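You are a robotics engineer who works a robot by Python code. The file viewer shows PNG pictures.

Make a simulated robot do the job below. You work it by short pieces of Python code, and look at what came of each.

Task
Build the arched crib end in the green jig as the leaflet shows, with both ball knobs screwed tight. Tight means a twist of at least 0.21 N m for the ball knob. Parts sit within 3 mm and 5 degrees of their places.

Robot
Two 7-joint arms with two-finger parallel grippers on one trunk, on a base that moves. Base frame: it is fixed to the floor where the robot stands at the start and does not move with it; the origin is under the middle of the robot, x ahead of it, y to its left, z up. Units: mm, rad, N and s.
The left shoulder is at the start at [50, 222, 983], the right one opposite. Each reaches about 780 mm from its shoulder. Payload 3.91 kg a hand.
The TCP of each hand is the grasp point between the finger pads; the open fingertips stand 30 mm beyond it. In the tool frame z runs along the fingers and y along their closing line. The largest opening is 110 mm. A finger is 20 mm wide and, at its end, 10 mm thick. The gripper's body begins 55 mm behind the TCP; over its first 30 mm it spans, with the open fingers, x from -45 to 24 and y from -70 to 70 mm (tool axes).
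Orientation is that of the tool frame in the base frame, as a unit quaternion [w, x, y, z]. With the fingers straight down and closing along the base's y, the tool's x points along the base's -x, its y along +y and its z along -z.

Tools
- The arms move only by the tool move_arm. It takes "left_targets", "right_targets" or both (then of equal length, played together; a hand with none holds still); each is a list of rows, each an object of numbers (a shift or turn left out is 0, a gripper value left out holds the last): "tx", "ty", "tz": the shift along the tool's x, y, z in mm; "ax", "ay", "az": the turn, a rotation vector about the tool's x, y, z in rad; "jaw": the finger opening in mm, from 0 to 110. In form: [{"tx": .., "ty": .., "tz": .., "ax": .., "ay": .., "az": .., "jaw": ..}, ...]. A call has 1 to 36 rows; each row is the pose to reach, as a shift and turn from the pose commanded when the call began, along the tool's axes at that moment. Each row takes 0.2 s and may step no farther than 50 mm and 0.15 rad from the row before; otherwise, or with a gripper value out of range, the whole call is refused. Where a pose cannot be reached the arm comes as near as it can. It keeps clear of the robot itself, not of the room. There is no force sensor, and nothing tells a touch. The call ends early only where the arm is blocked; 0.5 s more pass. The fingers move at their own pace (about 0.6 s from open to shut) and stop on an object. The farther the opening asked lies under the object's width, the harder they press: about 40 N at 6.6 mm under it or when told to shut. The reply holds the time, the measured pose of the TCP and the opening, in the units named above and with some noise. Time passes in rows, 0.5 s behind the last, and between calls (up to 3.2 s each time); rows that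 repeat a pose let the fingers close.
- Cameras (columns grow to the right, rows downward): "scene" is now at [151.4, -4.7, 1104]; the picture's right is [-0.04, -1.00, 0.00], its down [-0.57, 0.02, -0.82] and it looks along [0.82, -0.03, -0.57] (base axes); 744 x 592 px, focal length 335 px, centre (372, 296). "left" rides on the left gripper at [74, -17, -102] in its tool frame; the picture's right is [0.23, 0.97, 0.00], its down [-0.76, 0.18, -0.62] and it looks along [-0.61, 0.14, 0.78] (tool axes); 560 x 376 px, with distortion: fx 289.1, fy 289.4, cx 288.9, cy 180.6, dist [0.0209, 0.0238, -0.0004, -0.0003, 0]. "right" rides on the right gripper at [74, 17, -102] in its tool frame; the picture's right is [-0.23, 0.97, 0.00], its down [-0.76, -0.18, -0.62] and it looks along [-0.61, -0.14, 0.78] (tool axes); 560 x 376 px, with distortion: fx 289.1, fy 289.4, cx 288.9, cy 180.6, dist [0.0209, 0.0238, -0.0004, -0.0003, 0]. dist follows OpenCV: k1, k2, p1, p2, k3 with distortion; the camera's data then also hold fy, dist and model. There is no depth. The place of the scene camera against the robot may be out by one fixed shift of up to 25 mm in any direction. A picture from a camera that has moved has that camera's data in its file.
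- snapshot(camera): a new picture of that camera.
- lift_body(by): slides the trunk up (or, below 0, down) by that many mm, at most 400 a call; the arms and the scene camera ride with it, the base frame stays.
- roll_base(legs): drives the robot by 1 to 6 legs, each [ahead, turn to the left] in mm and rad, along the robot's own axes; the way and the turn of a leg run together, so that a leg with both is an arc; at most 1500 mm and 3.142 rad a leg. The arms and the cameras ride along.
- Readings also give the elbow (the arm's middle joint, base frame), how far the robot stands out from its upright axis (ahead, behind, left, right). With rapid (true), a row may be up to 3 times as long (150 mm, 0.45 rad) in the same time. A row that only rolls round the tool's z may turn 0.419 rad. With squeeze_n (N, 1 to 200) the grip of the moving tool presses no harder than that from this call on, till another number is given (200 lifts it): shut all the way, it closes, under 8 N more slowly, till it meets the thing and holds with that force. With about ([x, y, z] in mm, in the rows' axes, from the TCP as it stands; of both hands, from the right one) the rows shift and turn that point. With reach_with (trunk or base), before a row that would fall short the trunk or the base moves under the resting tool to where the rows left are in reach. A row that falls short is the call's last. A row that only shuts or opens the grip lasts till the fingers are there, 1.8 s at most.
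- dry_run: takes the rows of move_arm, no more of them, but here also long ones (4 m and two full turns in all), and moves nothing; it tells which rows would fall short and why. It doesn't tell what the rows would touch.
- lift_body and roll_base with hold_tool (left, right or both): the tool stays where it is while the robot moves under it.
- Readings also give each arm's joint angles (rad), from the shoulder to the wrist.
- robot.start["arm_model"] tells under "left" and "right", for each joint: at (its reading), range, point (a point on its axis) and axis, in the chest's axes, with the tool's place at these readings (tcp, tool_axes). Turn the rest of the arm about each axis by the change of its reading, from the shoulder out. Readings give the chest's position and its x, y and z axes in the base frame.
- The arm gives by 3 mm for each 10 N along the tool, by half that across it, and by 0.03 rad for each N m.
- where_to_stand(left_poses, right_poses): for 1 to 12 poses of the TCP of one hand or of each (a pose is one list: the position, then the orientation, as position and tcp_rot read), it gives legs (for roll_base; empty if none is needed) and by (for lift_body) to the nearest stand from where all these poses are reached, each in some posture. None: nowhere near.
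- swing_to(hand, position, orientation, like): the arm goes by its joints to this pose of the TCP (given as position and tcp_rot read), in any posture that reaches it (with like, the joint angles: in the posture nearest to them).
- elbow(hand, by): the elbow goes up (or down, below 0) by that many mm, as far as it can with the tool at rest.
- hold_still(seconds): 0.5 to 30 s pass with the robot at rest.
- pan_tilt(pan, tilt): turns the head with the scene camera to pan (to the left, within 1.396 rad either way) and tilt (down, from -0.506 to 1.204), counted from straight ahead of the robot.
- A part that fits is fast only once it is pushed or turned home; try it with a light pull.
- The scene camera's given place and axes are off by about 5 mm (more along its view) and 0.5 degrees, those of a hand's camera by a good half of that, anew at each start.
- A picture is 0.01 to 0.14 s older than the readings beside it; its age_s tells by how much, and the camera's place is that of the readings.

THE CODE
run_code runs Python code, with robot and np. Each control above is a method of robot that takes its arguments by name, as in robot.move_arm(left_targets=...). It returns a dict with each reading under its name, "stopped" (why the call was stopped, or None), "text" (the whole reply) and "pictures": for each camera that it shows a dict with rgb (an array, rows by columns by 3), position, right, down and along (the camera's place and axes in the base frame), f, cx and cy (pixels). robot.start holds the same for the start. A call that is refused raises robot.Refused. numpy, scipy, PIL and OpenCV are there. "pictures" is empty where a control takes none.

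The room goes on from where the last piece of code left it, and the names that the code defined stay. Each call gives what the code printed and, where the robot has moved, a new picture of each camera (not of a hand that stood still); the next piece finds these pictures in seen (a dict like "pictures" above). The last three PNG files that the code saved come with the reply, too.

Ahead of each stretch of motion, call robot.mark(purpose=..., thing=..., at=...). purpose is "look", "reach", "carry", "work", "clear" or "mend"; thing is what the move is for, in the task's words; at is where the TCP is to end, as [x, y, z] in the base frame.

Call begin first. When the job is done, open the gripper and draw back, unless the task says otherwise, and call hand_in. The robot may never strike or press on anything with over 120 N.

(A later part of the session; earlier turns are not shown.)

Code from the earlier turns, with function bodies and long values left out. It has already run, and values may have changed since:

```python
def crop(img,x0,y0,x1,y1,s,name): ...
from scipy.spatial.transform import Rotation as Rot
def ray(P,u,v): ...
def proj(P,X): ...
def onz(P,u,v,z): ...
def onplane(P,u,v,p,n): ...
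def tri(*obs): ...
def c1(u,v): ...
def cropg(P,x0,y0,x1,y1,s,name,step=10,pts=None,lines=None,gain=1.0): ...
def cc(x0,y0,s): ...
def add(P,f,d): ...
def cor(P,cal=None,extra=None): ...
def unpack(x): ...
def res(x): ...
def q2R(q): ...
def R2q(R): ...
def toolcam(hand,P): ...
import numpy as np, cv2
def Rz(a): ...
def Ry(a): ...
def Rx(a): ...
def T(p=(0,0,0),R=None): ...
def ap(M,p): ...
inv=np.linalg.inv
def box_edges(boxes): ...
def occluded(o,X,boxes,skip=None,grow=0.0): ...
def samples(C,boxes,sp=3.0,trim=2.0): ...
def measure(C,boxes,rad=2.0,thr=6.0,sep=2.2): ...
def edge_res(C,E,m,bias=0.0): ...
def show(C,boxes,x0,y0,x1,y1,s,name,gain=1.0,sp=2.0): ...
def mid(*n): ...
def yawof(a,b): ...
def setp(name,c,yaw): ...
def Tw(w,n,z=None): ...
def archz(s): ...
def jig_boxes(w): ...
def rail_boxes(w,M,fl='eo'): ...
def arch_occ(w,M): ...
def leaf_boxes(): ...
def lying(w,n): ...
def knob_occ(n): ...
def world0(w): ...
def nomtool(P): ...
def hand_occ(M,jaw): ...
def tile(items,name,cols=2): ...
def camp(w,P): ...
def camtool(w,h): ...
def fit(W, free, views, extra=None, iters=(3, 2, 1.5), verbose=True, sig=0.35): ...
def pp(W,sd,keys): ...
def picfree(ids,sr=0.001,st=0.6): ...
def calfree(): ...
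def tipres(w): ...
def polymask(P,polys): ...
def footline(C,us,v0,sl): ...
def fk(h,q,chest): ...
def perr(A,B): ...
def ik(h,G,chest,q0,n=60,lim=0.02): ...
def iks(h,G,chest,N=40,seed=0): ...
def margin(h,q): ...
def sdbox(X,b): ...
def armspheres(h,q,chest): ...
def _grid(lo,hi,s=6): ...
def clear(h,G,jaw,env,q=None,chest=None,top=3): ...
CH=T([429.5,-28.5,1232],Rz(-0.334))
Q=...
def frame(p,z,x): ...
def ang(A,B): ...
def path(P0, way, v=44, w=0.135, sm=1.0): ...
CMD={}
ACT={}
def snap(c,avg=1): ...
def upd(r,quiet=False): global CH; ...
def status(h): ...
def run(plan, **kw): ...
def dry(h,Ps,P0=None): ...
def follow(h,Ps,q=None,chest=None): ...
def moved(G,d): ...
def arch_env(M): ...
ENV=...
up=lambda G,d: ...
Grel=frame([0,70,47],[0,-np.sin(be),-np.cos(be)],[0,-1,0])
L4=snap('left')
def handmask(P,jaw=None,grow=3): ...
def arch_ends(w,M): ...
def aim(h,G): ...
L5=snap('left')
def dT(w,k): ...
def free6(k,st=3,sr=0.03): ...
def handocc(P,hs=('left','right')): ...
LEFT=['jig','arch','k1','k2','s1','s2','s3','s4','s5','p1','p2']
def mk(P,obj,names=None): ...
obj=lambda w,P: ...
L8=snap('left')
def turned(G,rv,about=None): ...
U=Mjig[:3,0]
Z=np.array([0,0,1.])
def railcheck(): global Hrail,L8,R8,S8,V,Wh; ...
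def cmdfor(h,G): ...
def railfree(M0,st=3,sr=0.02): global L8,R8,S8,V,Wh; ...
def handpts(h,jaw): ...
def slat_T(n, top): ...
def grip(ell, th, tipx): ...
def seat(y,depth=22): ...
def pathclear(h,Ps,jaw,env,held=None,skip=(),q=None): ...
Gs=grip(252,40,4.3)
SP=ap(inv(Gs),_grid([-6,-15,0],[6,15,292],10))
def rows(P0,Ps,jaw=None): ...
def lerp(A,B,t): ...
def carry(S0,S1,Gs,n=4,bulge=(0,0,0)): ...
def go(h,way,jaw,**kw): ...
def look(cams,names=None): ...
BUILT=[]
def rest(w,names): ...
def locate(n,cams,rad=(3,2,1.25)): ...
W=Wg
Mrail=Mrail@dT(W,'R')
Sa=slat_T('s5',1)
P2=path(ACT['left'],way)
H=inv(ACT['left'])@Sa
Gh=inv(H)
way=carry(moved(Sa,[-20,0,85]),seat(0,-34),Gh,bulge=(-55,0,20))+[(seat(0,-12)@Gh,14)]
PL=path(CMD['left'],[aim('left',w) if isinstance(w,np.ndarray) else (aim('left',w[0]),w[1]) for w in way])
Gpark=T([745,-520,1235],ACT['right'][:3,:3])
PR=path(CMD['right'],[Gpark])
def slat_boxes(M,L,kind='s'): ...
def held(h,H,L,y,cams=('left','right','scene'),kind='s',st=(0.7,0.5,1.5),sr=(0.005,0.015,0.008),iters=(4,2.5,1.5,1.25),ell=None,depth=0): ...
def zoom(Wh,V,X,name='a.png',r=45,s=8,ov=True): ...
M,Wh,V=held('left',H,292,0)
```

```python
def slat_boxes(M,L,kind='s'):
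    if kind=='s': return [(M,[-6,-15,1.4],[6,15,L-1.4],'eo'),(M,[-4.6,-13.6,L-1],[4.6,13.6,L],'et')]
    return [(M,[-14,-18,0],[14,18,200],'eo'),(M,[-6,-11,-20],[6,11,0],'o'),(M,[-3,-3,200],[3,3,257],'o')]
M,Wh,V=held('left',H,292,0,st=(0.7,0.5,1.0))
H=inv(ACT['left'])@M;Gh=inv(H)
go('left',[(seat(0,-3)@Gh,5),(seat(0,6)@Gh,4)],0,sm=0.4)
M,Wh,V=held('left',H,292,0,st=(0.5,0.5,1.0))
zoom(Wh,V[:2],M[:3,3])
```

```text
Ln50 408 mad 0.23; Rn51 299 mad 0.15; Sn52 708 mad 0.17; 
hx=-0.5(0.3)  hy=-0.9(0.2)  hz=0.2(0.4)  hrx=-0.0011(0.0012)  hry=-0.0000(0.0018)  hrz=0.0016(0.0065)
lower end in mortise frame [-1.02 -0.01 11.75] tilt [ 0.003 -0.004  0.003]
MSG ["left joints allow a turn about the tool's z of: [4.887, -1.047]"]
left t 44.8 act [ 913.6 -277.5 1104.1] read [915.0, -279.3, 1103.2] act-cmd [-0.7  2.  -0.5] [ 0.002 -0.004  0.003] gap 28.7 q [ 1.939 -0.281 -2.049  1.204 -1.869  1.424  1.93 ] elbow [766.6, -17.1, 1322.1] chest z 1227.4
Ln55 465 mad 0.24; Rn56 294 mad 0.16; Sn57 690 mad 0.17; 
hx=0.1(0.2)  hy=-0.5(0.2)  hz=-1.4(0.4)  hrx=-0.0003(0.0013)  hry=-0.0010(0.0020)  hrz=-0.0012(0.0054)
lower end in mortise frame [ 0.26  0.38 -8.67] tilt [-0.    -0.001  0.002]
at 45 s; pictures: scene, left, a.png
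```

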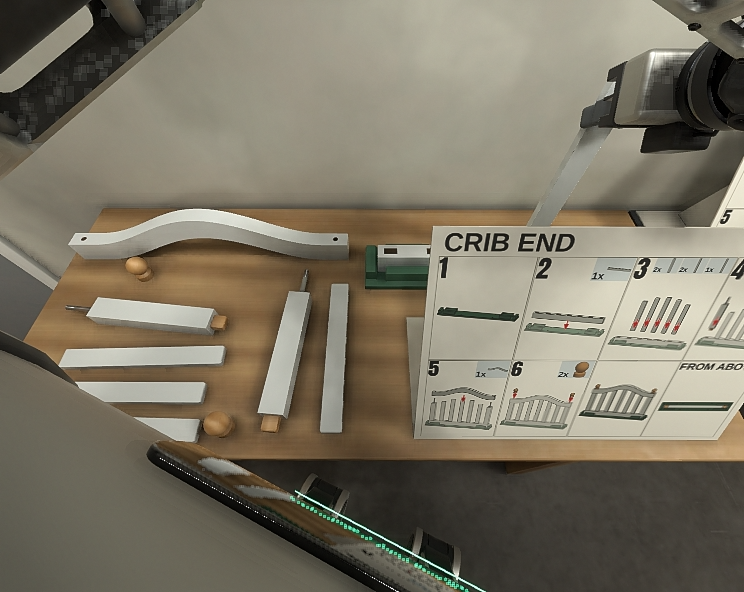

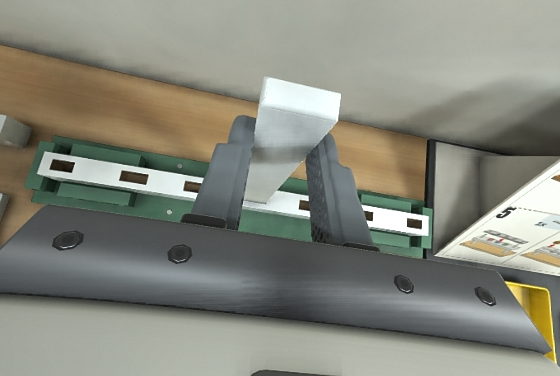

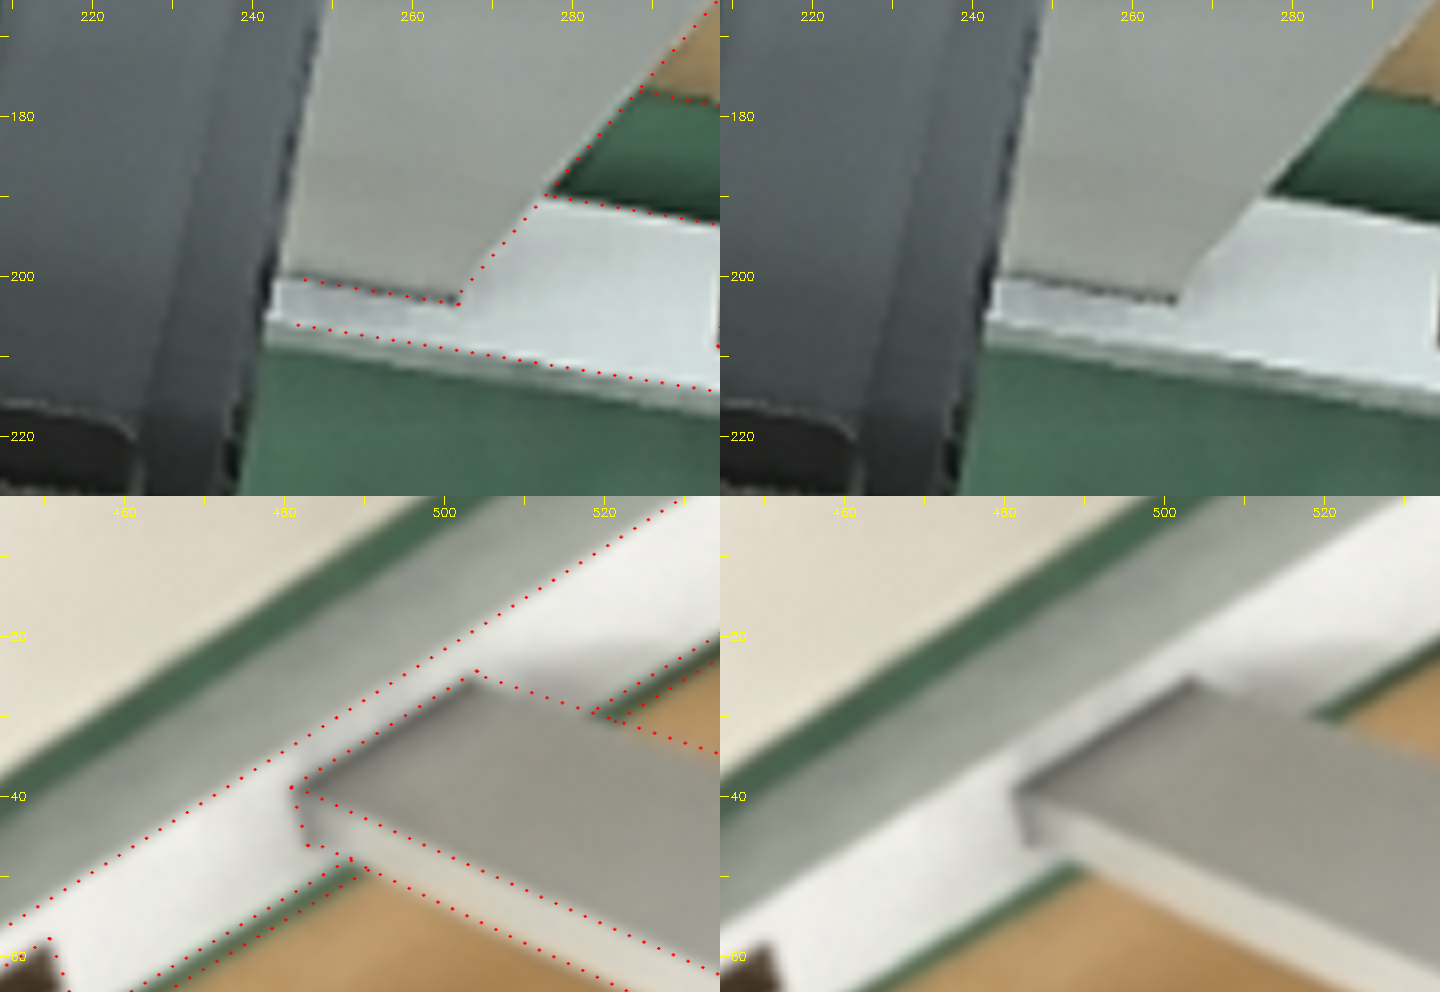

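```python
robot.mark(purpose="work",thing="long slat",at=(seat(0)@Gh)[:3,3].round().tolist())
def depth(h,y): 
    D=inv(seat(y,0))@ACT[h]@H;return D[:3,3].round(2),Rot.from_matrix(D[:3,:3]).as_rotvec().round(4)
print(depth('left',0))
C0=CMD['left'].copy();d0=-depth('left',0)[0][2]
run({'left':(path(C0,[moved(C0,-(26-d0)*Z)],v=6,sm=0.3),0)});print(depth('left',0))
M,Wh,V=held('left',H,292,0,st=(0.5,0.5,1.5))
```

```text
(array([-0.11,  0.97, -7.3 ]), array([ 0.   , -0.   ,  0.004]))
MSG ["left joints allow a turn about the tool's z of: [4.887, -1.396]"]
left t 46.1 act [ 913.7 -277.2 1091.3] read [914.7, -280.6, 1090.0] act-cmd [-0.7  2.3  5.3] [ 0.003 -0.009  0.004] gap 28.7 q [ 1.878 -0.271 -2.019  1.199 -1.943  1.454  1.936] elbow [771.6, -18.3, 1302.6] chest z 1227.3
(array([  1.52,   1.32, -19.97]), array([ 0.001, -0.006,  0.005]))
Ln60 502 mad 0.26; Rn61 282 mad 0.17; Sn62 677 mad 0.14; 
hx=0.3(0.2)  hy=-0.7(0.2)  hz=-2.1(0.4)  hrx=-0.0002(0.0013)  hry=0.0063(0.0020)  hrz=-0.0009(0.0054)
lower end in mortise frame [  0.17   0.57 -22.05] tilt [0.    0.    0.004]
at 46 s; pictures: scene, left
```

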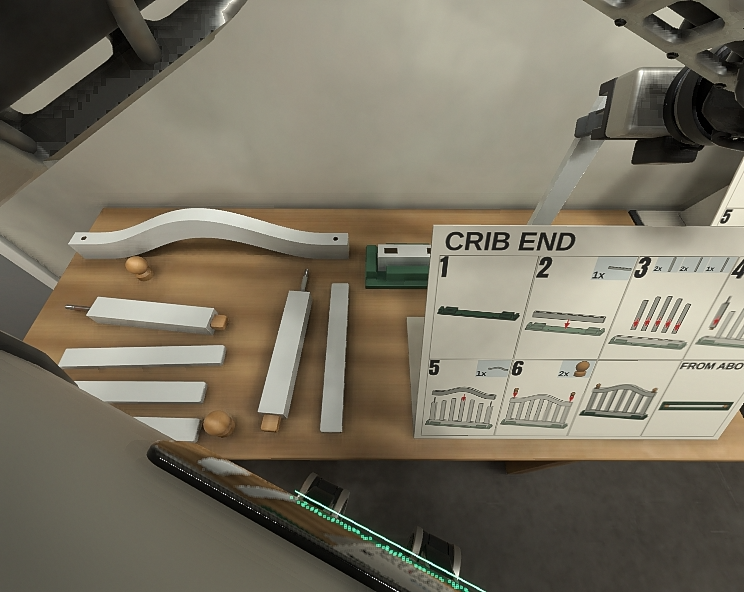

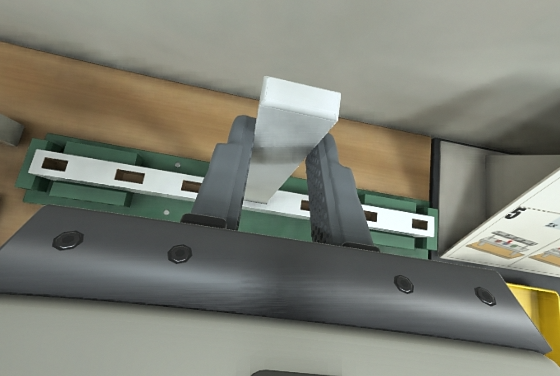

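```python
Lpress=V[0][0];Rpress=V[1][0];Spress=V[2][0]
C1=CMD['left'].copy()
run({'left':(path(C1,[moved(C1,9*Z)],v=5,sm=0.3),0)});print(depth('left',0))
Ps_=look(['left','right','scene'])
def flowdiff(A,B,box):
    x0,y0,x1,y1=box;a=cv2.cvtColor(A['rgb'][y0:y1,x0:x1],cv2.COLOR_RGB2GRAY).astype(np.float32);b=cv2.cvtColor(B['rgb'][y0:y1,x0:x1],cv2.COLOR_RGB2GRAY).astype(np.float32)
    Wm=np.eye(2,3,dtype=np.float32)
    try: cv2.findTransformECC(a,b,Wm,cv2.MOTION_TRANSLATION,(3,100,1e-5),None,3)
    except Exception as e: return None
    return Wm[:,2].round(2)
print('rail in scene',flowdiff(Spress,Ps_[2],(380,240,425,258)),'jig',flowdiff(Spress,Ps_[2],(360,265,420,295)),'slat top in hand',flowdiff(Lpress,Ps_[0],(255,70,345,112)))
print('rail in right',flowdiff(Rpress,Ps_[1],(385,60,455,100)),'leaf',flowdiff(Rpress,Ps_[1],(320,10,400,60)))
for P in(Lpress,Ps_[0]):
    F1=picfree([P['id']],0.01,4);v=[mk(P,lambda w,P:[(P['ACT']['left']@H,[-8,-17,0],[8,17,294],'o')])];w1,sd=fit(W,F1,v);pp(w1,sd,list(F1));print(camp(w1,P)['position'],camp(W,P)['position'])
```

```text
MSG ["left joints allow a turn about the tool's z of: [4.887, -1.396]"]
left t 47.0 act [ 914.1 -278.6 1095.8] read [914.7, -280.0, 1094.8] act-cmd [-0.3  0.9  0.8] [ 0.001 -0.009  0.002] gap 28.7 q [ 1.888 -0.269 -2.012  1.204 -1.936  1.457  1.93 ] elbow [774.7, -15.9, 1307.3] chest z 1225.7
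(array([  1.68,  -0.5 , -15.47]), array([-0.001, -0.006,  0.003]))
rail in scene [-0.21 -0.08] jig [-0.27 -0.  ] slat top in hand [0.01 0.01]
rail in right [ 0.08 -0.25] leaf [ 0.09 -0.59]
Ln60 419 mad 0.17; 
Ln60_0=-0.0123(0.0027)  Ln60_1=-0.0047(0.0019)  Ln60_2=-0.0005(0.0005)  Ln60_3=5.8(1.1)  Ln60_4=-3.0(0.9)  Ln60_5=0.2(0.3)  b_Ln60=-0.1(0.0)
[ 889.473 -268.241 1213.824] [ 883.722 -265.194 1213.63 ]
Ln65 400 mad 0.18; 
Ln65_0=-0.0148(0.0028)  Ln65_1=-0.0054(0.0019)  Ln65_2=-0.0018(0.0005)  Ln65_3=6.1(1.1)  Ln65_4=-1.5(0.9)  Ln65_5=0.7(0.3)  b_Ln65=-0.1(0.0)
[ 890.323 -267.771 1218.827] [ 884.218 -266.295 1218.133]
at 47 s; pictures: scene, left
```

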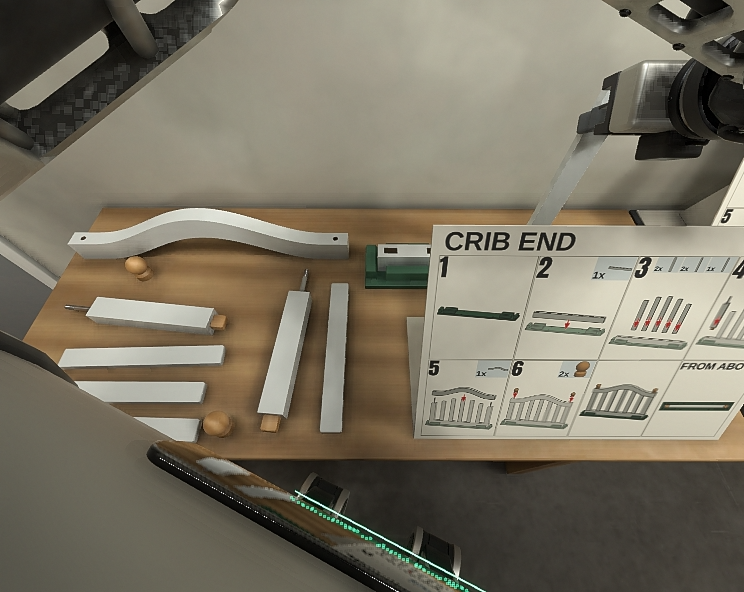

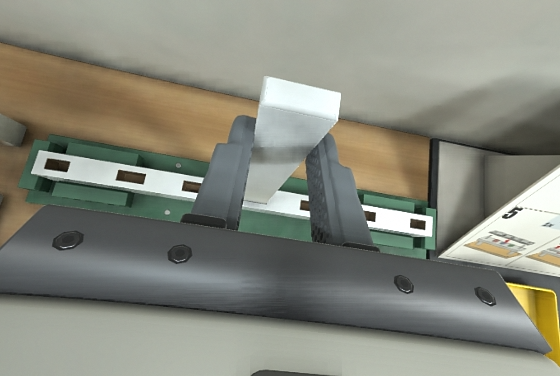

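```python
def gam(P,g=0.5):
    Q_=dict(P);Q_['rgb']=(255*(P['rgb']/255.)**g).astype(np.uint8);return Q_
cl8=camp(W,L8);cl4=camp(W,L4)
def mort(M,y,d,l=31,w=13):
    c=[ap(M,[a*w/2,y+b*l/2,42-d]) for a,b in((-1,-1),(1,-1),(1,1),(-1,1))];return [(c[i],c[(i+1)%4]) for i in range(4)]
tile([lambda:cropg(gam(cl8),250,130,320,215,9,'_t.png'),lambda:cropg(gam(cl8),250,130,320,215,9,'_t.png',lines=mort(Mrail,0,20)+[l+((0,255,0),) for l in mort(Mrail,0,24)])],'a.png')
Mr=Tw(W,'rail')
tile([lambda:cropg(gam(cl4),235,95,305,235,7,'_t.png'),lambda:cropg(gam(cl4),235,95,305,235,7,'_t.png',lines=mort(Mr,150,20)+mort(Mr,228,20,23)+[l+((0,255,0),) for l in mort(Mr,150,24)+mort(Mr,228,24,23)])],'b.png')
cropg(gam(L5),250,140,320,225,9,'c.png')
```

```text
at 47 s; pictures: a.png, b.png, c.png
```

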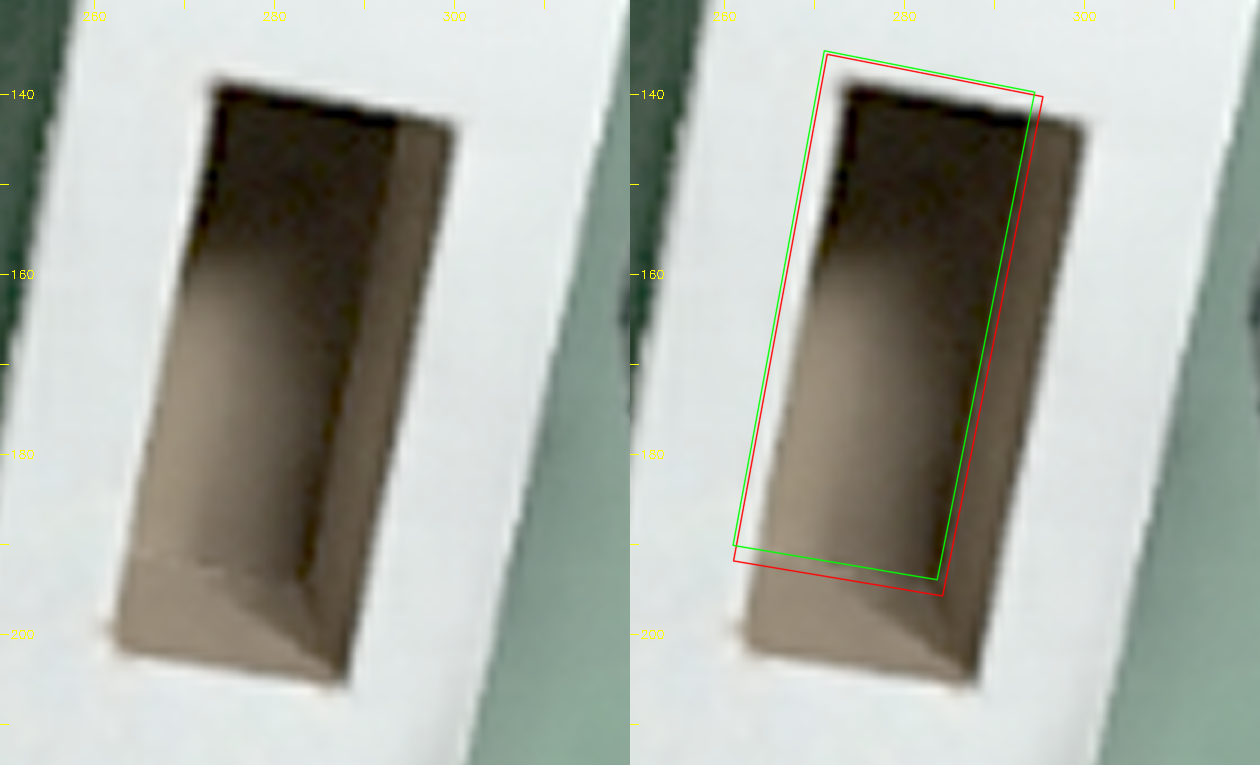

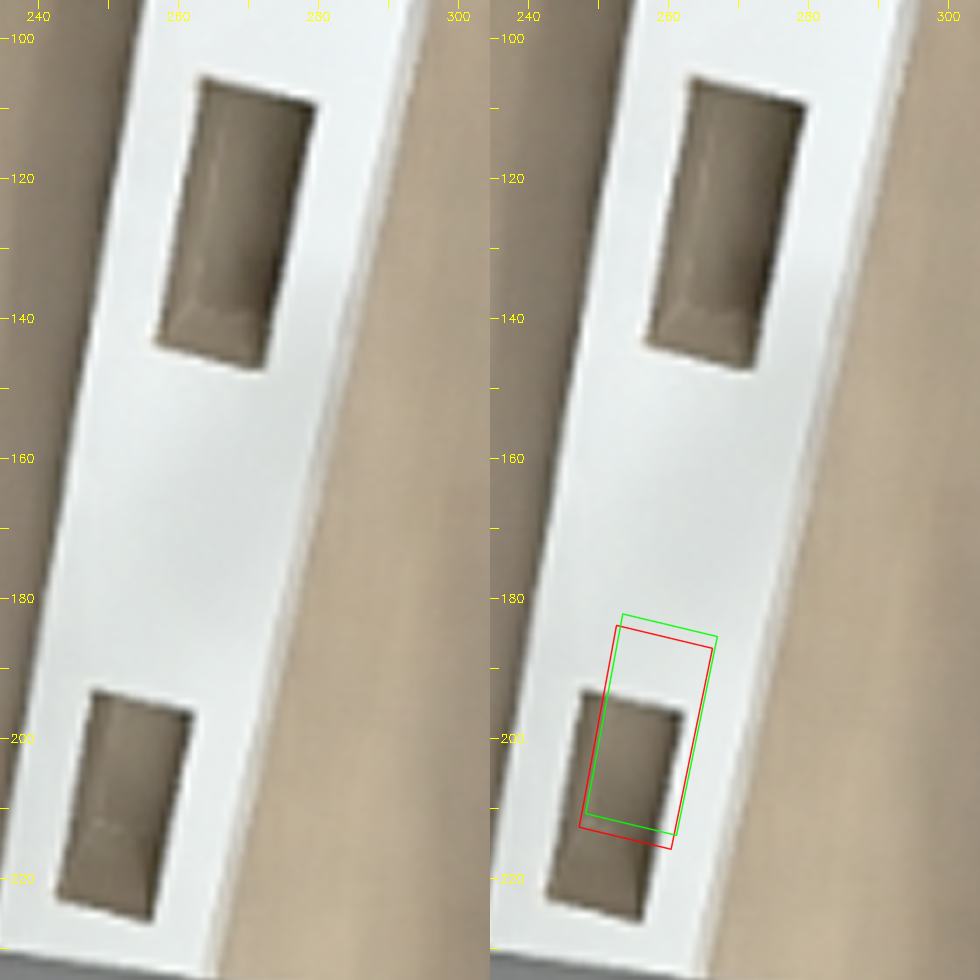

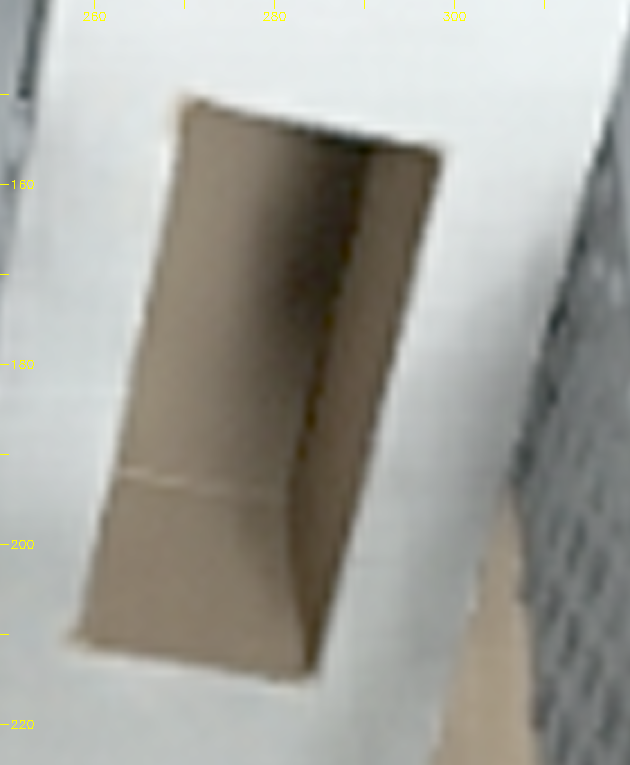

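```python
handmask(L5,27.6);A5=L5['ACT']['left']
Fh=free6('h',2,0.02);v=[(L5,lambda w:rail_boxes(w,A5@inv(Grel)@dT(w,'h')))];w5,sd=fit(W,Fh,v);M5=A5@inv(Grel)@dT(w5,'h');c5=camp(w5,L5)
for uv in((263.5,191.9),(280,194.7)): print('floor',42-ap(inv(M5),onplane(c5,*uv,ap(M5,[0,90.5,0]),M5[:3,1]))[2])
run({'left':(path(CMD['left'],[moved(C1,-5*Z)],v=6,sm=0.3),0)});print(depth('left',0))
P=look(['left'])[0];print('slat top in hand',flowdiff(Lpress,P,(255,70,345,112)))
```

```text
Ln11 108 mad 0.12; 
floor 18.52238842640179
floor 18.491633876984338
MSG ["left joints allow a turn about the tool's z of: [4.887, -1.396]"]
left t 48.0 act [ 913.3 -277.7 1090.4] read [914.3, -278.6, 1089.9] act-cmd [-1.1  1.8  9.4] [-0.001 -0.019  0.005] gap 28.7 q [ 1.876 -0.272 -2.021  1.201 -1.953  1.456  1.944] elbow [771.7, -18.0, 1301.7] chest z 1225.8
(array([  3.6 ,  -0.24, -20.62]), array([-0.004, -0.016,  0.005]))
slat top in hand [ 0.31 -0.95]
at 48 s; pictures: scene, left
```

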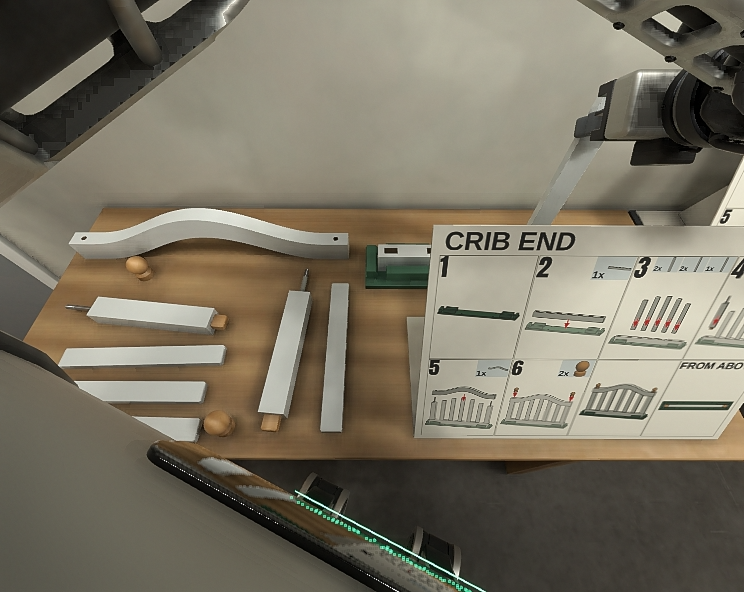

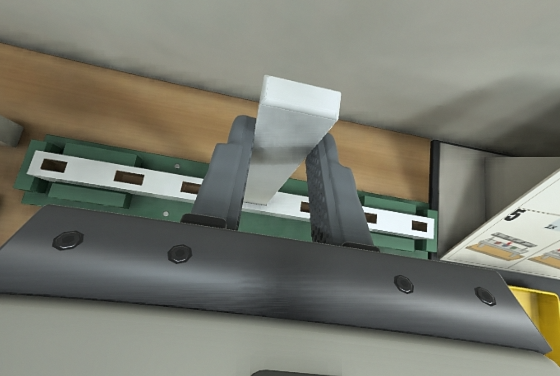

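```python
run({'left':(path(CMD['left'],[moved(C1,8*Z)],v=7,sm=0.3),0)});print(depth('left',0))
```

```text
MSG ["left joints allow a turn about the tool's z of: [4.887, -1.396]"]
left t 48.9 act [ 915.2 -278.5 1094.8] read [914.0, -279.8, 1094.4] act-cmd [0.8 1.  0.8] [ 0.    -0.007  0.002] gap 28.7 q [ 1.885 -0.269 -2.012  1.203 -1.939  1.457  1.932] elbow [772.0, -15.1, 1304.5] chest z 1225.8
(array([  2.28,  -0.78, -16.56]), array([-0.002, -0.004,  0.003]))
at 49 s; pictures: scene, left
```

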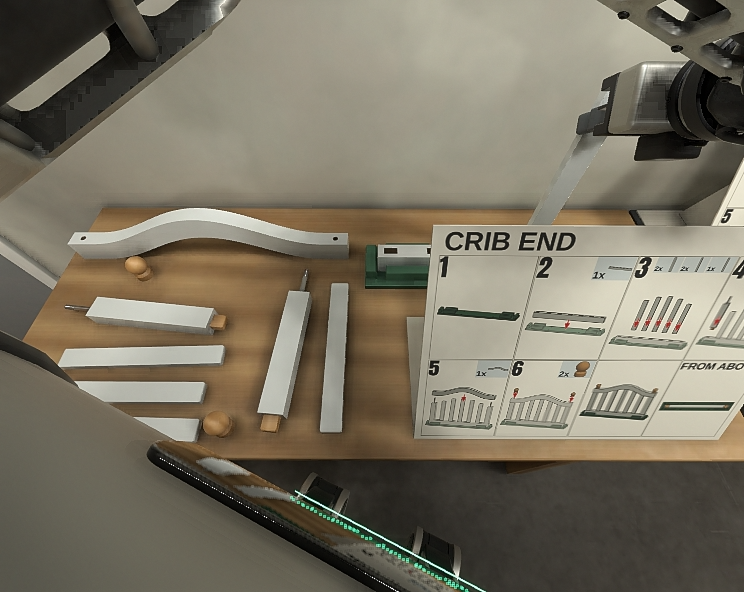

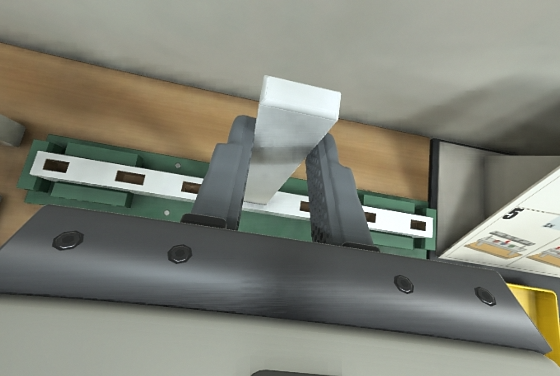

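```python
def seat(y,depth=20): return Mrail@T([0,y,42-depth])
def standing(n,y,L,kind='s'):
    M=seat(y,20 if kind=='s' else 0);b=slat_boxes(M,L,kind);ENV['up'+n]=b;BUILT.append([(a[0],a[1],a[2],'o') for a in b])
Gs=grip(240,40,4.3);Sa=slat_T('s1',1);Gp=Sa@Gs;print(Gp[:3,3])
A=ACT['left'];A1=moved(A,-4*Z);back=moved(A1,-42*U+30*Z)
mid1=moved(lerp(back,moved(Gp,[0,0,60]),0.45),[0,0,85])
way=[back,mid1,moved(Gp,[0,0,90]),moved(Gp,[0,0,40])]
standing('s5',0,292)
Ps=path(A1,way);q=pathclear('left',Ps,46,ENV);print(dry('left',Ps,A))
q=pathclear('left',path(Ps[-1],[Gp],v=15),38,ENV,q=q)
SP=ap(inv(Gs),_grid([-6,-15,0],[6,15,280],10))
for y in(-75,75):
    way2=carry(moved(Sa,[0,0,110]),moved(seat(y,-40),-35*U),Gs,bulge=(-10,60,30))+[(seat(y,-12)@Gs,18)]
    P2=path(Gp,way2);pathclear('left',P2,30,ENV,SP,skip=('s1','table'),q=q);print(dry('left',Ps[::2]+[Gp]+P2[1::2]+[seat(y,24)@Gs],A))
```

```text
[605.375 453.121 824.774]
 n 23 ikerr 68.3 margin 0.02 q [-0.88   0.421  1.2    1.451 -1.65   1.925  0.908] 
 [(7.1, 'fing', 'ups5', 0), (29.7, 'fing', 'leaf', 6), (30.6, 'fing', 's2', 22), (31.5, 'fing', 's1', 22), (56.1, 'body', 'leaf', 0), (143.6, 'fing', 'k1', 15)]
left hand would fall short: row 10, 11, 12, 13, 14, 15, 16, 17, 18, 19, 20, 21, 22, 23 (row 10: joint 4 at its end (1 is at the shoulder); short by 45.0 mm and 0.122 rad; another posture of the arm reaches the last pose; with reach_with the robot looks for a place from which the rows are in reach)
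 n 5 ikerr 0.0 margin 0.09 q [-0.825  0.43   1.123  1.336 -1.709  1.855  0.823] 
 [(1.4, 'fing', 'table', 4), (3.0, 'fing', 's2', 4), (3.8, 'fing', 's1', 3)]
 n 29 ikerr 228.8 margin 0.02 q [-1.132  2.546  1.199  2.178 -2.345  1.135  2.089] 
 [(7.5, 'fing', 's2', 0), (12.1, 'held', 'rail', 28), (15.9, 'held', 'k1', 0), (16.3, 'held', 's2', 0), (25.0, 'held', 'ups5', 22), (27.9, 'fing', 'ups5', 22)]
left hand would fall short: row 6, 7, 8, 9, 10, 11, 12, 13, 14, 15, 16, 17, 18, 19, 20, 26, 27, 28 (row 6: joint 4 at its end (1 is at the shoulder); short by 88.0 mm and 0.209 rad; no clear posture reaches the last pose from here; it does with the tool turned by [-0.105, -0.192, -0.14] rad about the base axes; with reach_with the robot looks for a place from which the rows are in reach)
 n 26 ikerr 121.0 margin 0.02 q [-1.132  2.546  1.248  2.115 -2.139  1.359  1.921] 
 [(7.5, 'fing', 's2', 0), (12.1, 'held', 'rail', 25), (15.9, 'held', 'k1', 0), (16.3, 'held', 's2', 0), (30.3, 'fing', 'ups5', 25), (45.0, 'held', 'ups5', 23)]
left hand would fall short: row 6, 7, 8, 9, 10, 11, 12, 13, 14, 15, 16, 17, 18, 19, 20 (row 6: joint 4 at its end (1 is at the shoulder); short by 88.0 mm and 0.209 rad; another posture of the arm reaches the last pose; with reach_with the robot looks for a place from which the rows are in reach)
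at 49 s; pictures: scene
```

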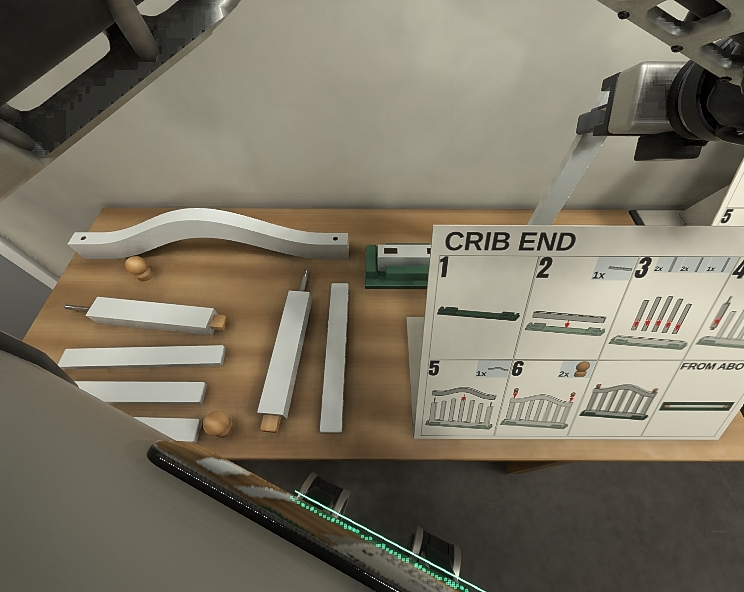

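```python
def showiks(h,G,N=30):
    S=iks(h,G,CH,N);S=sorted(S,key=lambda q:-margin(h,q))
    for q in S[:6]: print('   ',q,'m',round(margin(h,q),2),'elbow',fk(h,q,CH)[1][3].round())
for n,top,ell in(('s1',-1,240),('s3',-1,222),('s4',-1,222)):
    G=slat_T(n,top)@grip(ell,40,4.3);print(n,G[:3,3],G[:3,2],clear('right',G,38,ENV,top=4));showiks('right',G)
for y,ell in((-150,222),(75,240),(150,222)):
    G=seat(y)@grip(ell,40,4.3);print(y,G[:3,3],clear('right',G,38,ENV,top=2));showiks('right',G)
print(Q['right'])
```

```text
s1 [616.365 229.668 824.774] [-0.032  0.642 -0.766] [(1.4, 'fing', 'table'), (3.8, 'fing', 's1'), (6.1, 'fing', 's2'), (8.5, 'body', 'k1')]
    [ 0.201 -0.368 -1.453  1.285  0.504 -1.057 -0.553] m 0.03 elbow [ 499. -154.  961.]
    [ 0.109 -0.381 -1.368  1.285  0.431 -1.098 -0.644] m 0.02 elbow [ 479. -143.  959.]
    [ 0.109 -0.381 -1.368  1.285  0.431 -1.098 -0.644] m 0.02 elbow [ 479. -143.  959.]
    [ 0.11  -0.381 -1.369  1.285 -2.71   1.097  2.498] m 0.02 elbow [ 479. -143.  959.]
    [ 0.545 -0.381 -1.773  1.285  0.754 -0.86  -0.226] m 0.02 elbow [ 576. -176.  994.]
    [ 0.545 -0.381 -1.773  1.285 -2.388  0.86   2.915] m 0.02 elbow [ 576. -176.  994.]
s3 [728.49  214.963 824.774] [-0.065  0.639 -0.766] [(1.4, 'fing', 'table'), (3.8, 'fing', 's3'), (4.8, 'fing', 'p1'), (11.8, 'fing', 's2')]
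s4 [642.692  18.303 824.774] [ 0.641  0.047 -0.766] [(1.4, 'fing', 'table'), (3.4, 'fing', 's4'), (29.5, 'fing', 'p2'), (55.5, 'body', 'p2')]
    [ 0.063  0.065 -1.548  1.85  -0.566 -1.481  1.113] m 0.47 elbow [ 424. -259.  928.]
    [-0.267  0.01  -1.271  1.85  -0.763 -1.268  0.838] m 0.41 elbow [ 342. -215.  937.]
    [-0.309 -0.003 -1.236  1.85  -0.785 -1.236  0.804] m 0.4 elbow [ 332. -207.  940.]
    [-0.036  0.058 -1.464  1.85   2.512  1.423 -2.113] m 0.35 elbow [ 398. -248.  928.]
    [-0.586 -0.137 -1.012  1.85  -0.914 -0.997  0.572] m 0.26 elbow [ 280. -149.  976.]
    [ 0.194  0.06  -1.659  1.85   2.667  1.548 -1.911] m 0.2 elbow [ 459. -270.  933.]
-150 [ 925.064 -429.083 1061.772] [(34.9, 'body', 'leaf'), (75.9, 'fing', 'leaf')]
    [ 1.188  0.917 -1.184  1.681 -2.101  0.845  0.407] m 0.76 elbow [ 506. -527. 1160.]
    [ 1.792  0.906 -2.012  1.682 -1.986  0.506  0.681] m 0.55 elbow [ 516. -528. 1261.]
    [ 1.825  0.896 -2.059  1.682 -1.983  0.484  0.701] m 0.51 elbow [ 517. -527. 1267.]
    [ 0.69   0.499 -0.314  1.682 -2.413  1.296 -0.005] m 0.45 elbow [ 533. -443. 1034.]
    [ 1.468  0.95  -1.567  1.682  1.106 -0.692 -2.615] m 0.39 elbow [ 508. -533. 1206.]
    [ 1.192  0.918 -1.19   1.682  1.042 -0.843 -2.733] m 0.27 elbow [ 506. -527. 1160.]
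75 [ 908.731 -204.677 1079.772] [(26.3, 'fing', 'ups5'), (47.9, 'body', 'leaf')]
    [ 1.395  0.51  -1.456  1.953  0.668 -1.219 -2.008] m 0.56 elbow [ 614. -461. 1181.]
    [ 1.134  0.448 -1.165  1.953  0.566 -1.362 -2.217] m 0.56 elbow [ 608. -443. 1116.]
    [ 1.97   0.398 -2.099  1.953 -2.361  0.851  1.605] m 0.47 elbow [ 621. -434. 1326.]
    [ 0.805  0.235 -0.784  1.953  0.356 -1.536 -2.565] m 0.44 elbow [ 596. -379. 1033.]
    [ 1.513  0.515 -1.588  1.953 -2.438  1.151  1.223] m 0.42 elbow [ 617. -464. 1210.]
    [ 1.314  0.498 -1.366  1.953 -2.501  1.263  1.072] m 0.36 elbow [ 613. -458. 1161.]
150 [ 903.287 -129.875 1061.772] [(33.7, 'body', 'leaf'), (74.2, 'fing', 'leaf')]
    [ 1.189  0.262 -1.329  1.901  0.473 -1.42  -2.03 ] m 0.59 elbow [ 644. -398. 1121.]
    [ 0.987  0.191 -1.126  1.901  0.346 -1.506 -2.229] m 0.5 elbow [ 630. -373. 1070.]
    [ 0.869  0.127 -1.009  1.901  0.258 -1.547 -2.359] m 0.46 elbow [ 619. -350. 1042.]
    [ 1.473  0.289 -1.613  1.901 -2.53   1.273  1.36 ] m 0.33 elbow [ 657. -411. 1196.]
    [ 0.589 -0.112 -0.729  1.902 -0.004 -1.595 -2.734] m 0.27 elbow [ 587. -268.  989.]
    [ 1.209  0.266 -1.349  1.901 -2.658  1.41   1.13 ] m 0.2 elbow [ 645. -400. 1126.]
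[ 2.166  0.963 -1.789  1.379 -1.288  1.902 -2.714]
at 49 s; pictures: none, as the robot has not moved
```

```python
Ma=Tw(W,'arch')
def archgrip(be,cam):
    be=np.radians(be);return frame([0,0,102+3],[0,np.sin(be),-np.cos(be)],[0,cam,0])
Mtop=Mrail@T([0,0,242])
dn=lambda p,a:frame(p,[0,0,-1],[np.cos(a),np.sin(a),0])
TASK=[('s1','right',slat_T('s1',-1)@grip(240,40,4.3)),('s2','right',slat_T('s2',-1)@grip(240,40,4.3)),('s3','right',slat_T('s3',-1)@grip(222,40,4.3)),('s4','right',slat_T('s4',-1)@grip(222,40,4.3)),
('k-2','right',seat(-150)@grip(222,40,4.3)),('k+2','right',seat(150)@grip(222,40,4.3)),('p2','right',slat_T('p2',1)@grip(178,39,9)),('p2put','right',seat(-228,0)@grip(178,39,9)),
('p1','left',slat_T('p1',1)@grip(178,35,9)),('p1put','left',seat(228,0)@grip(178,35,9)),('arch','right',Ma@archgrip(27,1)),('archput','right',Mtop@archgrip(27,1)),
('k1','right',dn([624.6,168.3,845],1)),('kR','right',dn(ap(Mtop,[0,-228,90]),0)),('k2','left',dn([872.5,393.3,845],0)),('kL','left',dn(ap(Mtop,[0,228,90]),0))]
for hd,zc,adv in((0.2,1150,0),(0.3,1226,0),(0.3,1150,0),(0.4,1150,0),(0.3,1150,25)):
    ch=T([431+adv*np.cos(hd),-27+adv*np.sin(hd),zc],Rz(hd));o=[]
    for n,h,G in TASK:
        S=iks(h,G,ch,10);sh=ap(ch,[50,222.2 if h=='left' else -222.2,0]);d=np.linalg.norm(ap(G,[0,0,-190])-sh)
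        o.append('%s %d/%s'%(n,d,'%.2f'%max(margin(h,q) for q in S) if S else 'X'))
    print(hd,zc,adv,' | '.join(o))
```

```text
0.2 1150 0 s1 399/0.29 | s2 424/0.29 | s3 432/0.22 | s4 303/0.32 | k-2 329/0.17 | k+2 254/0.03 | p2 569/0.10 | p2put 386/0.44 | p1 512/0.09 | p1put 407/0.23 | arch 603/X | archput 472/0.29 | k1 431/0.14 | kR 539/0.36 | k2 490/0.16 | kL 575/0.02
0.3 1226 0 s1 426/0.14 | s2 447/0.33 | s3 452/0.34 | s4 347/0.45 | k-2 321/0.27 | k+2 233/0.05 | p2 577/0.21 | p2put 387/0.52 | p1 557/0.22 | p1put 432/0.11 | arch 597/X | archput 435/0.62 | k1 444/0.25 | kR 508/0.49 | k2 533/0.13 | kL 576/X
0.3 1150 0 s1 385/0.28 | s2 408/0.39 | s3 414/0.31 | s4 295/0.29 | k-2 320/0.20 | k+2 232/0.04 | p2 548/0.07 | p2put 380/0.41 | p1 528/0.08 | p1put 424/0.25 | arch 581/0.02 | archput 457/0.09 | k1 417/0.22 | kR 528/0.47 | k2 511/0.18 | kL 594/X
0.4 1150 0 s1 371/0.21 | s2 392/0.36 | s3 396/0.38 | s4 288/0.26 | k-2 315/0.22 | k+2 210/X | p2 527/0.09 | p2put 378/0.29 | p1 547/0.10 | p1put 440/0.14 | arch 560/0.21 | archput 445/0.34 | k1 402/0.31 | kR 520/0.31 | k2 532/0.21 | kL 612/X
0.3 1150 25 s1 375/0.21 | s2 395/0.36 | s3 398/0.40 | s4 292/0.28 | k-2 308/0.15 | k+2 207/X | p2 526/0.06 | p2put 371/0.35 | p1 507/0.06 | p1put 410/0.23 | arch 560/0.09 | archput 439/0.48 | k1 406/0.16 | kR 514/0.39 | k2 487/0.15 | kL 577/X
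at 49 s; pictures: none, as the robot has not moved
```

```python
def archgrip(s,be,cam):
    # s along the arch; be leans the wrist toward +y; cam=+1 puts the camera toward +y
    be=np.radians(be);return frame([0,s,float(archz(s))+42+2],[0,-np.sin(be),-np.cos(be)],[0,cam,0])
TASK=[t for t in TASK if not t[0].startswith('arch')]+[('k+1','right',seat(75)@grip(240,40,4.3)),('aR','right',Ma@archgrip(-150,-25,1)),('aRput','right',Mtop@archgrip(-150,-25,1)),('aL','left',Ma@archgrip(150,20,-1)),('aLput','left',Mtop@archgrip(150,20,-1))]
for hd,zc,adv in((0.07,1226,0),(0.07,1130,20),(0.15,1226,0),(0.15,1130,0),(0.15,1130,20)):
    ch=T([431+adv*np.cos(hd),-27+adv*np.sin(hd),zc],Rz(hd));o=[]
    for n,h,G in TASK:
        S=iks(h,G,ch,14);sh=ap(ch,[50,222.2 if h=='left' else -222.2,0]);d=np.linalg.norm(ap(G,[0,0,-190])-sh)
        o.append('%s %d/%s'%(n,d,'%.2f'%max(margin(h,q) for q in S) if S else 'X'))
    print(hd,zc,adv,' | '.join(o))
ch=T([431,-27,1226],Rz(0.15))
for n,h,G in TASK:
    if n in('k+2','s3','k-2','s1'):
        print(n)
        for q in sorted(iks(h,G,ch,40),key=lambda q:fk(h,q,ch)[1][3][2])[::3]:
            X,r=armspheres(h,q,ch);print('  ',q,fk(h,q,ch)[1][3].round(),round((sdbox(X,ENV['leaf'][0])-r).min()))
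```

```text
0.07 1226 0 s1 453/0.27 | s2 479/0.23 | s3 489/0.30 | s4 361/0.43 | k-2 346/0.50 | k+2 285/0.25 | p2 623/X | p2put 404/0.57 | p1 524/0.19 | p1put 392/0.26 | k1 473/0.06 | kR 537/0.55 | k2 490/0.25 | kL 530/0.23 | k+1 269/0.19 | aR 581/0.14 | aRput 530/0.37 | aL 577/0.47 | aLput 530/0.31
0.07 1130 20 s1 400/0.17 | s2 426/0.15 | s3 435/0.17 | s4 299/0.31 | k-2 332/0.44 | k+2 268/0.09 | p2 575/0.07 | p2put 386/0.62 | p1 473/0.36 | p1put 370/0.16 | k1 436/X | kR 547/0.30 | k2 443/0.22 | kL 540/0.15 | k+1 259/0.15 | aR 537/0.36 | aRput 531/0.27 | aL 534/0.42 | aLput 532/0.30
0.15 1226 0 s1 444/0.33 | s2 468/0.30 | s3 477/0.39 | s4 356/0.44 | k-2 335/0.45 | k+2 267/0.18 | p2 607/X | p2put 396/0.59 | p1 534/0.20 | p1put 406/0.34 | k1 463/0.13 | kR 525/0.56 | k2 504/0.16 | kL 546/0.21 | k+1 252/0.12 | aR 564/0.34 | aRput 519/0.40 | aL 590/X | aLput 546/0.17
0.15 1130 0 s1 397/0.23 | s2 423/0.23 | s3 433/0.26 | s4 295/0.29 | k-2 337/0.18 | k+2 269/0.07 | p2 574/0.18 | p2put 391/0.58 | p1 498/0.14 | p1put 398/0.31 | k1 432/0.09 | kR 552/0.30 | k2 476/0.16 | kL 572/0.10 | k+1 261/0.16 | aR 536/0.45 | aRput 536/0.20 | aL 565/0.50 | aLput 564/0.11
0.15 1130 20 s1 389/0.22 | s2 414/0.22 | s3 420/0.27 | s4 293/0.28 | k-2 324/0.20 | k+2 250/0.05 | p2 557/0.20 | p2put 380/0.39 | p1 483/0.35 | p1put 386/0.22 | k1 425/0.07 | kR 538/0.41 | k2 457/0.20 | kL 557/0.17 | k+1 242/0.08 | aR 519/0.51 | aRput 521/0.38 | aL 547/0.51 | aLput 549/0.16
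s1
   [ 0.186 -0.13  -1.208  1.56  -2.837  1.068  2.872] [ 566. -174.  940.] 70
   [-0.222 -0.381 -0.812  1.56   0.057 -1.157 -0.799] [ 449. -123.  959.] 139
   [ 0.49  -0.063 -1.505  1.56   0.433 -0.952  0.082] [ 647. -180.  966.] 20
   [ 0.573 -0.061 -1.586  1.56  -2.682  0.915 -2.964] [ 666. -178.  977.] 9
   [ 0.896 -0.118 -1.902  1.56  -2.619  0.753 -2.561] [ 728. -152. 1038.] -15
   [ 1.071 -0.195 -2.073  1.56  -2.628  0.656 -2.299] [ 748. -128. 1079.] -13
s3
   [ 0.117 -0.361 -0.624  1.38   0.325 -1.243 -0.928] [ 544. -117.  956.] 60
   [ 0.102 -0.381 -0.599  1.38   0.303 -1.251 -0.953] [ 539. -113.  957.] 64
   [ 0.673 -0.003 -1.385  1.38   0.84  -0.859 -0.282] [ 697. -191.  996.] -24
   [ 1.123 -0.048 -1.954  1.38  -2.089  0.472 -2.982] [ 770. -167. 1091.] -29
   [ 1.353 -0.185 -2.26   1.38  -2.158  0.234 -2.564] [ 780. -128. 1151.] 3
   [ 1.511 -0.345 -2.496  1.38  -0.031 -0.103  1.875] [ 768.  -88. 1194.] 41
k-2
   [ 0.299  0.329  0.734  2.06  -2.585  1.726 -0.387] [ 625. -332.  965.] 38
   [ 0.395  0.232  0.792  2.06   0.455 -1.793  2.632] [ 648. -302.  967.] 27
   [ 0.11   0.539  0.641  2.06   0.732 -1.558  2.978] [ 581. -394.  980.] 38
   [-0.444  1.076  0.633  2.06   1.003 -1.041 -2.862] [ 512. -510. 1101.] 38
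   [-0.639  1.18   0.725  2.06  -2.109  0.924  0.366] [ 508. -524. 1136.] 38
   [-0.705  1.207  0.763  2.06  -2.102  0.892  0.389] [ 507. -526. 1146.] 38
   [-1.132  1.309  1.066  2.06  -2.085  0.745  0.505] [ 508. -535. 1192.] 38
   [ 2.035 -0.042  2.095  2.06  -0.905 -1.289  0.976] [ 782. -204. 1350.] 38
   [-0.171  2.277 -0.581  2.06  -0.547 -0.235 -0.398] [ 596. -463. 1405.] 38
   [ 2.821  0.705  2.545  2.06  -0.912 -0.37   0.1  ] [ 628. -426. 1429.] 38
k+2
   [ 0.272 -0.061 -0.227  2.334 -0.24  -1.76  -2.981] [ 608. -202.  945.] 37
   [ 0.226 -0.334 -0.106  2.334  2.751  1.671 -0.112] [ 580. -129.  957.] 37
   [ 0.221 -0.381 -0.084  2.334 -0.413 -1.652  2.982] [ 576. -116.  961.] 37
   [ 0.221 -0.381 -0.084  2.334 -0.413 -1.652  2.982] [ 576. -116.  961.] 37
   [ 0.221 -0.381 -0.084  2.334 -0.413 -1.652  2.982] [ 576. -116.  961.] 37
   [ 0.648  0.649 -0.737  2.334  0.259 -1.751 -2.15 ] [ 697. -383. 1039.] 26
   [ 0.736  0.717 -0.838  2.334 -2.827  1.723  1.088] [ 706. -397. 1062.] 29
   [-1.101  2.398  0.883  2.334 -2.496  1.247  1.942] [ 750. -396. 1319.] 37
at 49 s; pictures: none, as the robot has not moved
```

```python
Gs2=grip(240,40,4.3);Gp2=slat_T('s2',1)@Gs2
showiks('left',Gp2,40)
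A=ACT['left'];A1=moved(A,-4*Z);back=moved(A1,-45*U+30*Z)
def orient(a,b,t,p): M=lerp(a,b,t);M[:3,3]=p;return M
wayL=[back,orient(A,Gp2,0.12,[905,-120,1170]),orient(A,Gp2,0.45,[920,130,1120]),orient(A,Gp2,0.8,[840,380,1070]),orient(A,Gp2,1,[770,470,1040])]
Ps=path(A1,wayL);qL=pathclear('left',Ps,46,ENV);print(dry('left',Ps,A),fk('left',qL,CH)[1][3])
P3=path(Ps[-1],[moved(Gp2,[0,0,70]),Gp2]);q=pathclear('left',P3,38,ENV,q=qL);print(dry('left',Ps[::2]+P3,A),fk('left',q,CH)[1][3])
# right hand: s4 then s1
Gs4=grip(224,40,4.3);S4_=slat_T('s4',-1);Gp4=S4_@Gs4;AR=ACT['right']
wayR=[orient(AR,Gp4,0.4,[720,-250,1190]),orient(AR,Gp4,0.8,[690,-20,1040]),moved(Gp4,[0,0,90]),moved(Gp4,[0,0,40])]
PR=path(AR,wayR);qR=pathclear('right',PR,44,ENV);print(dry('right',PR+[Gp4],AR),fk('right',qR,CH)[1][3])
```

```text
[-0.13   1.633 -1.629  1.245  0.446  1.128 -0.012] m 0.88 elbow [ 648.  448. 1225.]
    [ 0.065  1.635 -1.805  1.245  0.423  1.122  0.001] m 0.76 elbow [ 644.  450. 1225.]
    [ 0.179  1.637 -1.909  1.245  0.408  1.119  0.009] m 0.66 elbow [ 642.  450. 1226.]
    [ 2.573  1.504  1.91   1.245  0.498  1.141 -0.04 ] m 0.39 elbow [ 655.  446. 1223.]
    [-0.827  0.58   1.003  1.244  1.558 -1.752 -2.252] m 0.26 elbow [ 449.  389. 1056.]
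    [-0.923  0.635  0.92   1.244  1.693 -1.653 -2.257] m 0.23 elbow [ 446.  403. 1077.]
 n 23 ikerr 0.0 margin 0.07 q [ 2.103  2.174 -1.789  1.384 -1.211  1.94   1.384] 
 [(7.1, 'fing', 'ups5', 0), (55.9, 'body', 'leaf', 0), (116.9, 'fing', 'wall', 11), (122.1, 'body', 'wall', 12), (123.8, 'cam', 'wall', 11), (169.2, 'fing', 'arch', 18)]
every row is in reach [ 512.802  450.707 1144.529]
 n 8 ikerr 0.0 margin 0.04 q [ 2.24   2.52  -2.203  1.245 -1.48   1.675  0.887] 
 [(1.4, 'fing', 'table', 7), (3.5, 'fing', 's1', 7), (4.4, 'fing', 's2', 6), (71.8, 'fing', 's3', 4), (128.5, 'fing', 'p1', 2), (165.2, 'fing', 'k2', 1)]
every row is in reach [ 446.681  399.693 1072.155]
 n 19 ikerr 0.0 margin 0.02 q [ 1.152 -0.381 -2.267  1.965 -2.722  1.695 -0.925] 
 [(31.2, 'fing', 's4', 18), (34.9, 'fing', 'p2', 18), (46.3, 'fing', 'leaf', 12), (72.7, 'arm', 'leaf', 16), (100.2, 'body', 'leaf', 13), (192.6, 'fing', 'ups5', 5)]
right hand would fall short: row 5, 6, 7, 8, 9, 10, 11, 12, 13, 14, 15, 16, 17, 18, 19, 20 (row 5: the arm would meet the other arm; short by 43.0 mm and 0.052 rad; no clear posture reaches the last pose from here; it does with the base -100.0 mm ahead and 0.0 to the left; with reach_with the robot looks for a place from which the rows are in reach) [ 674.815 -214.865 1104.117]
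at 49 s; pictures: scene
```

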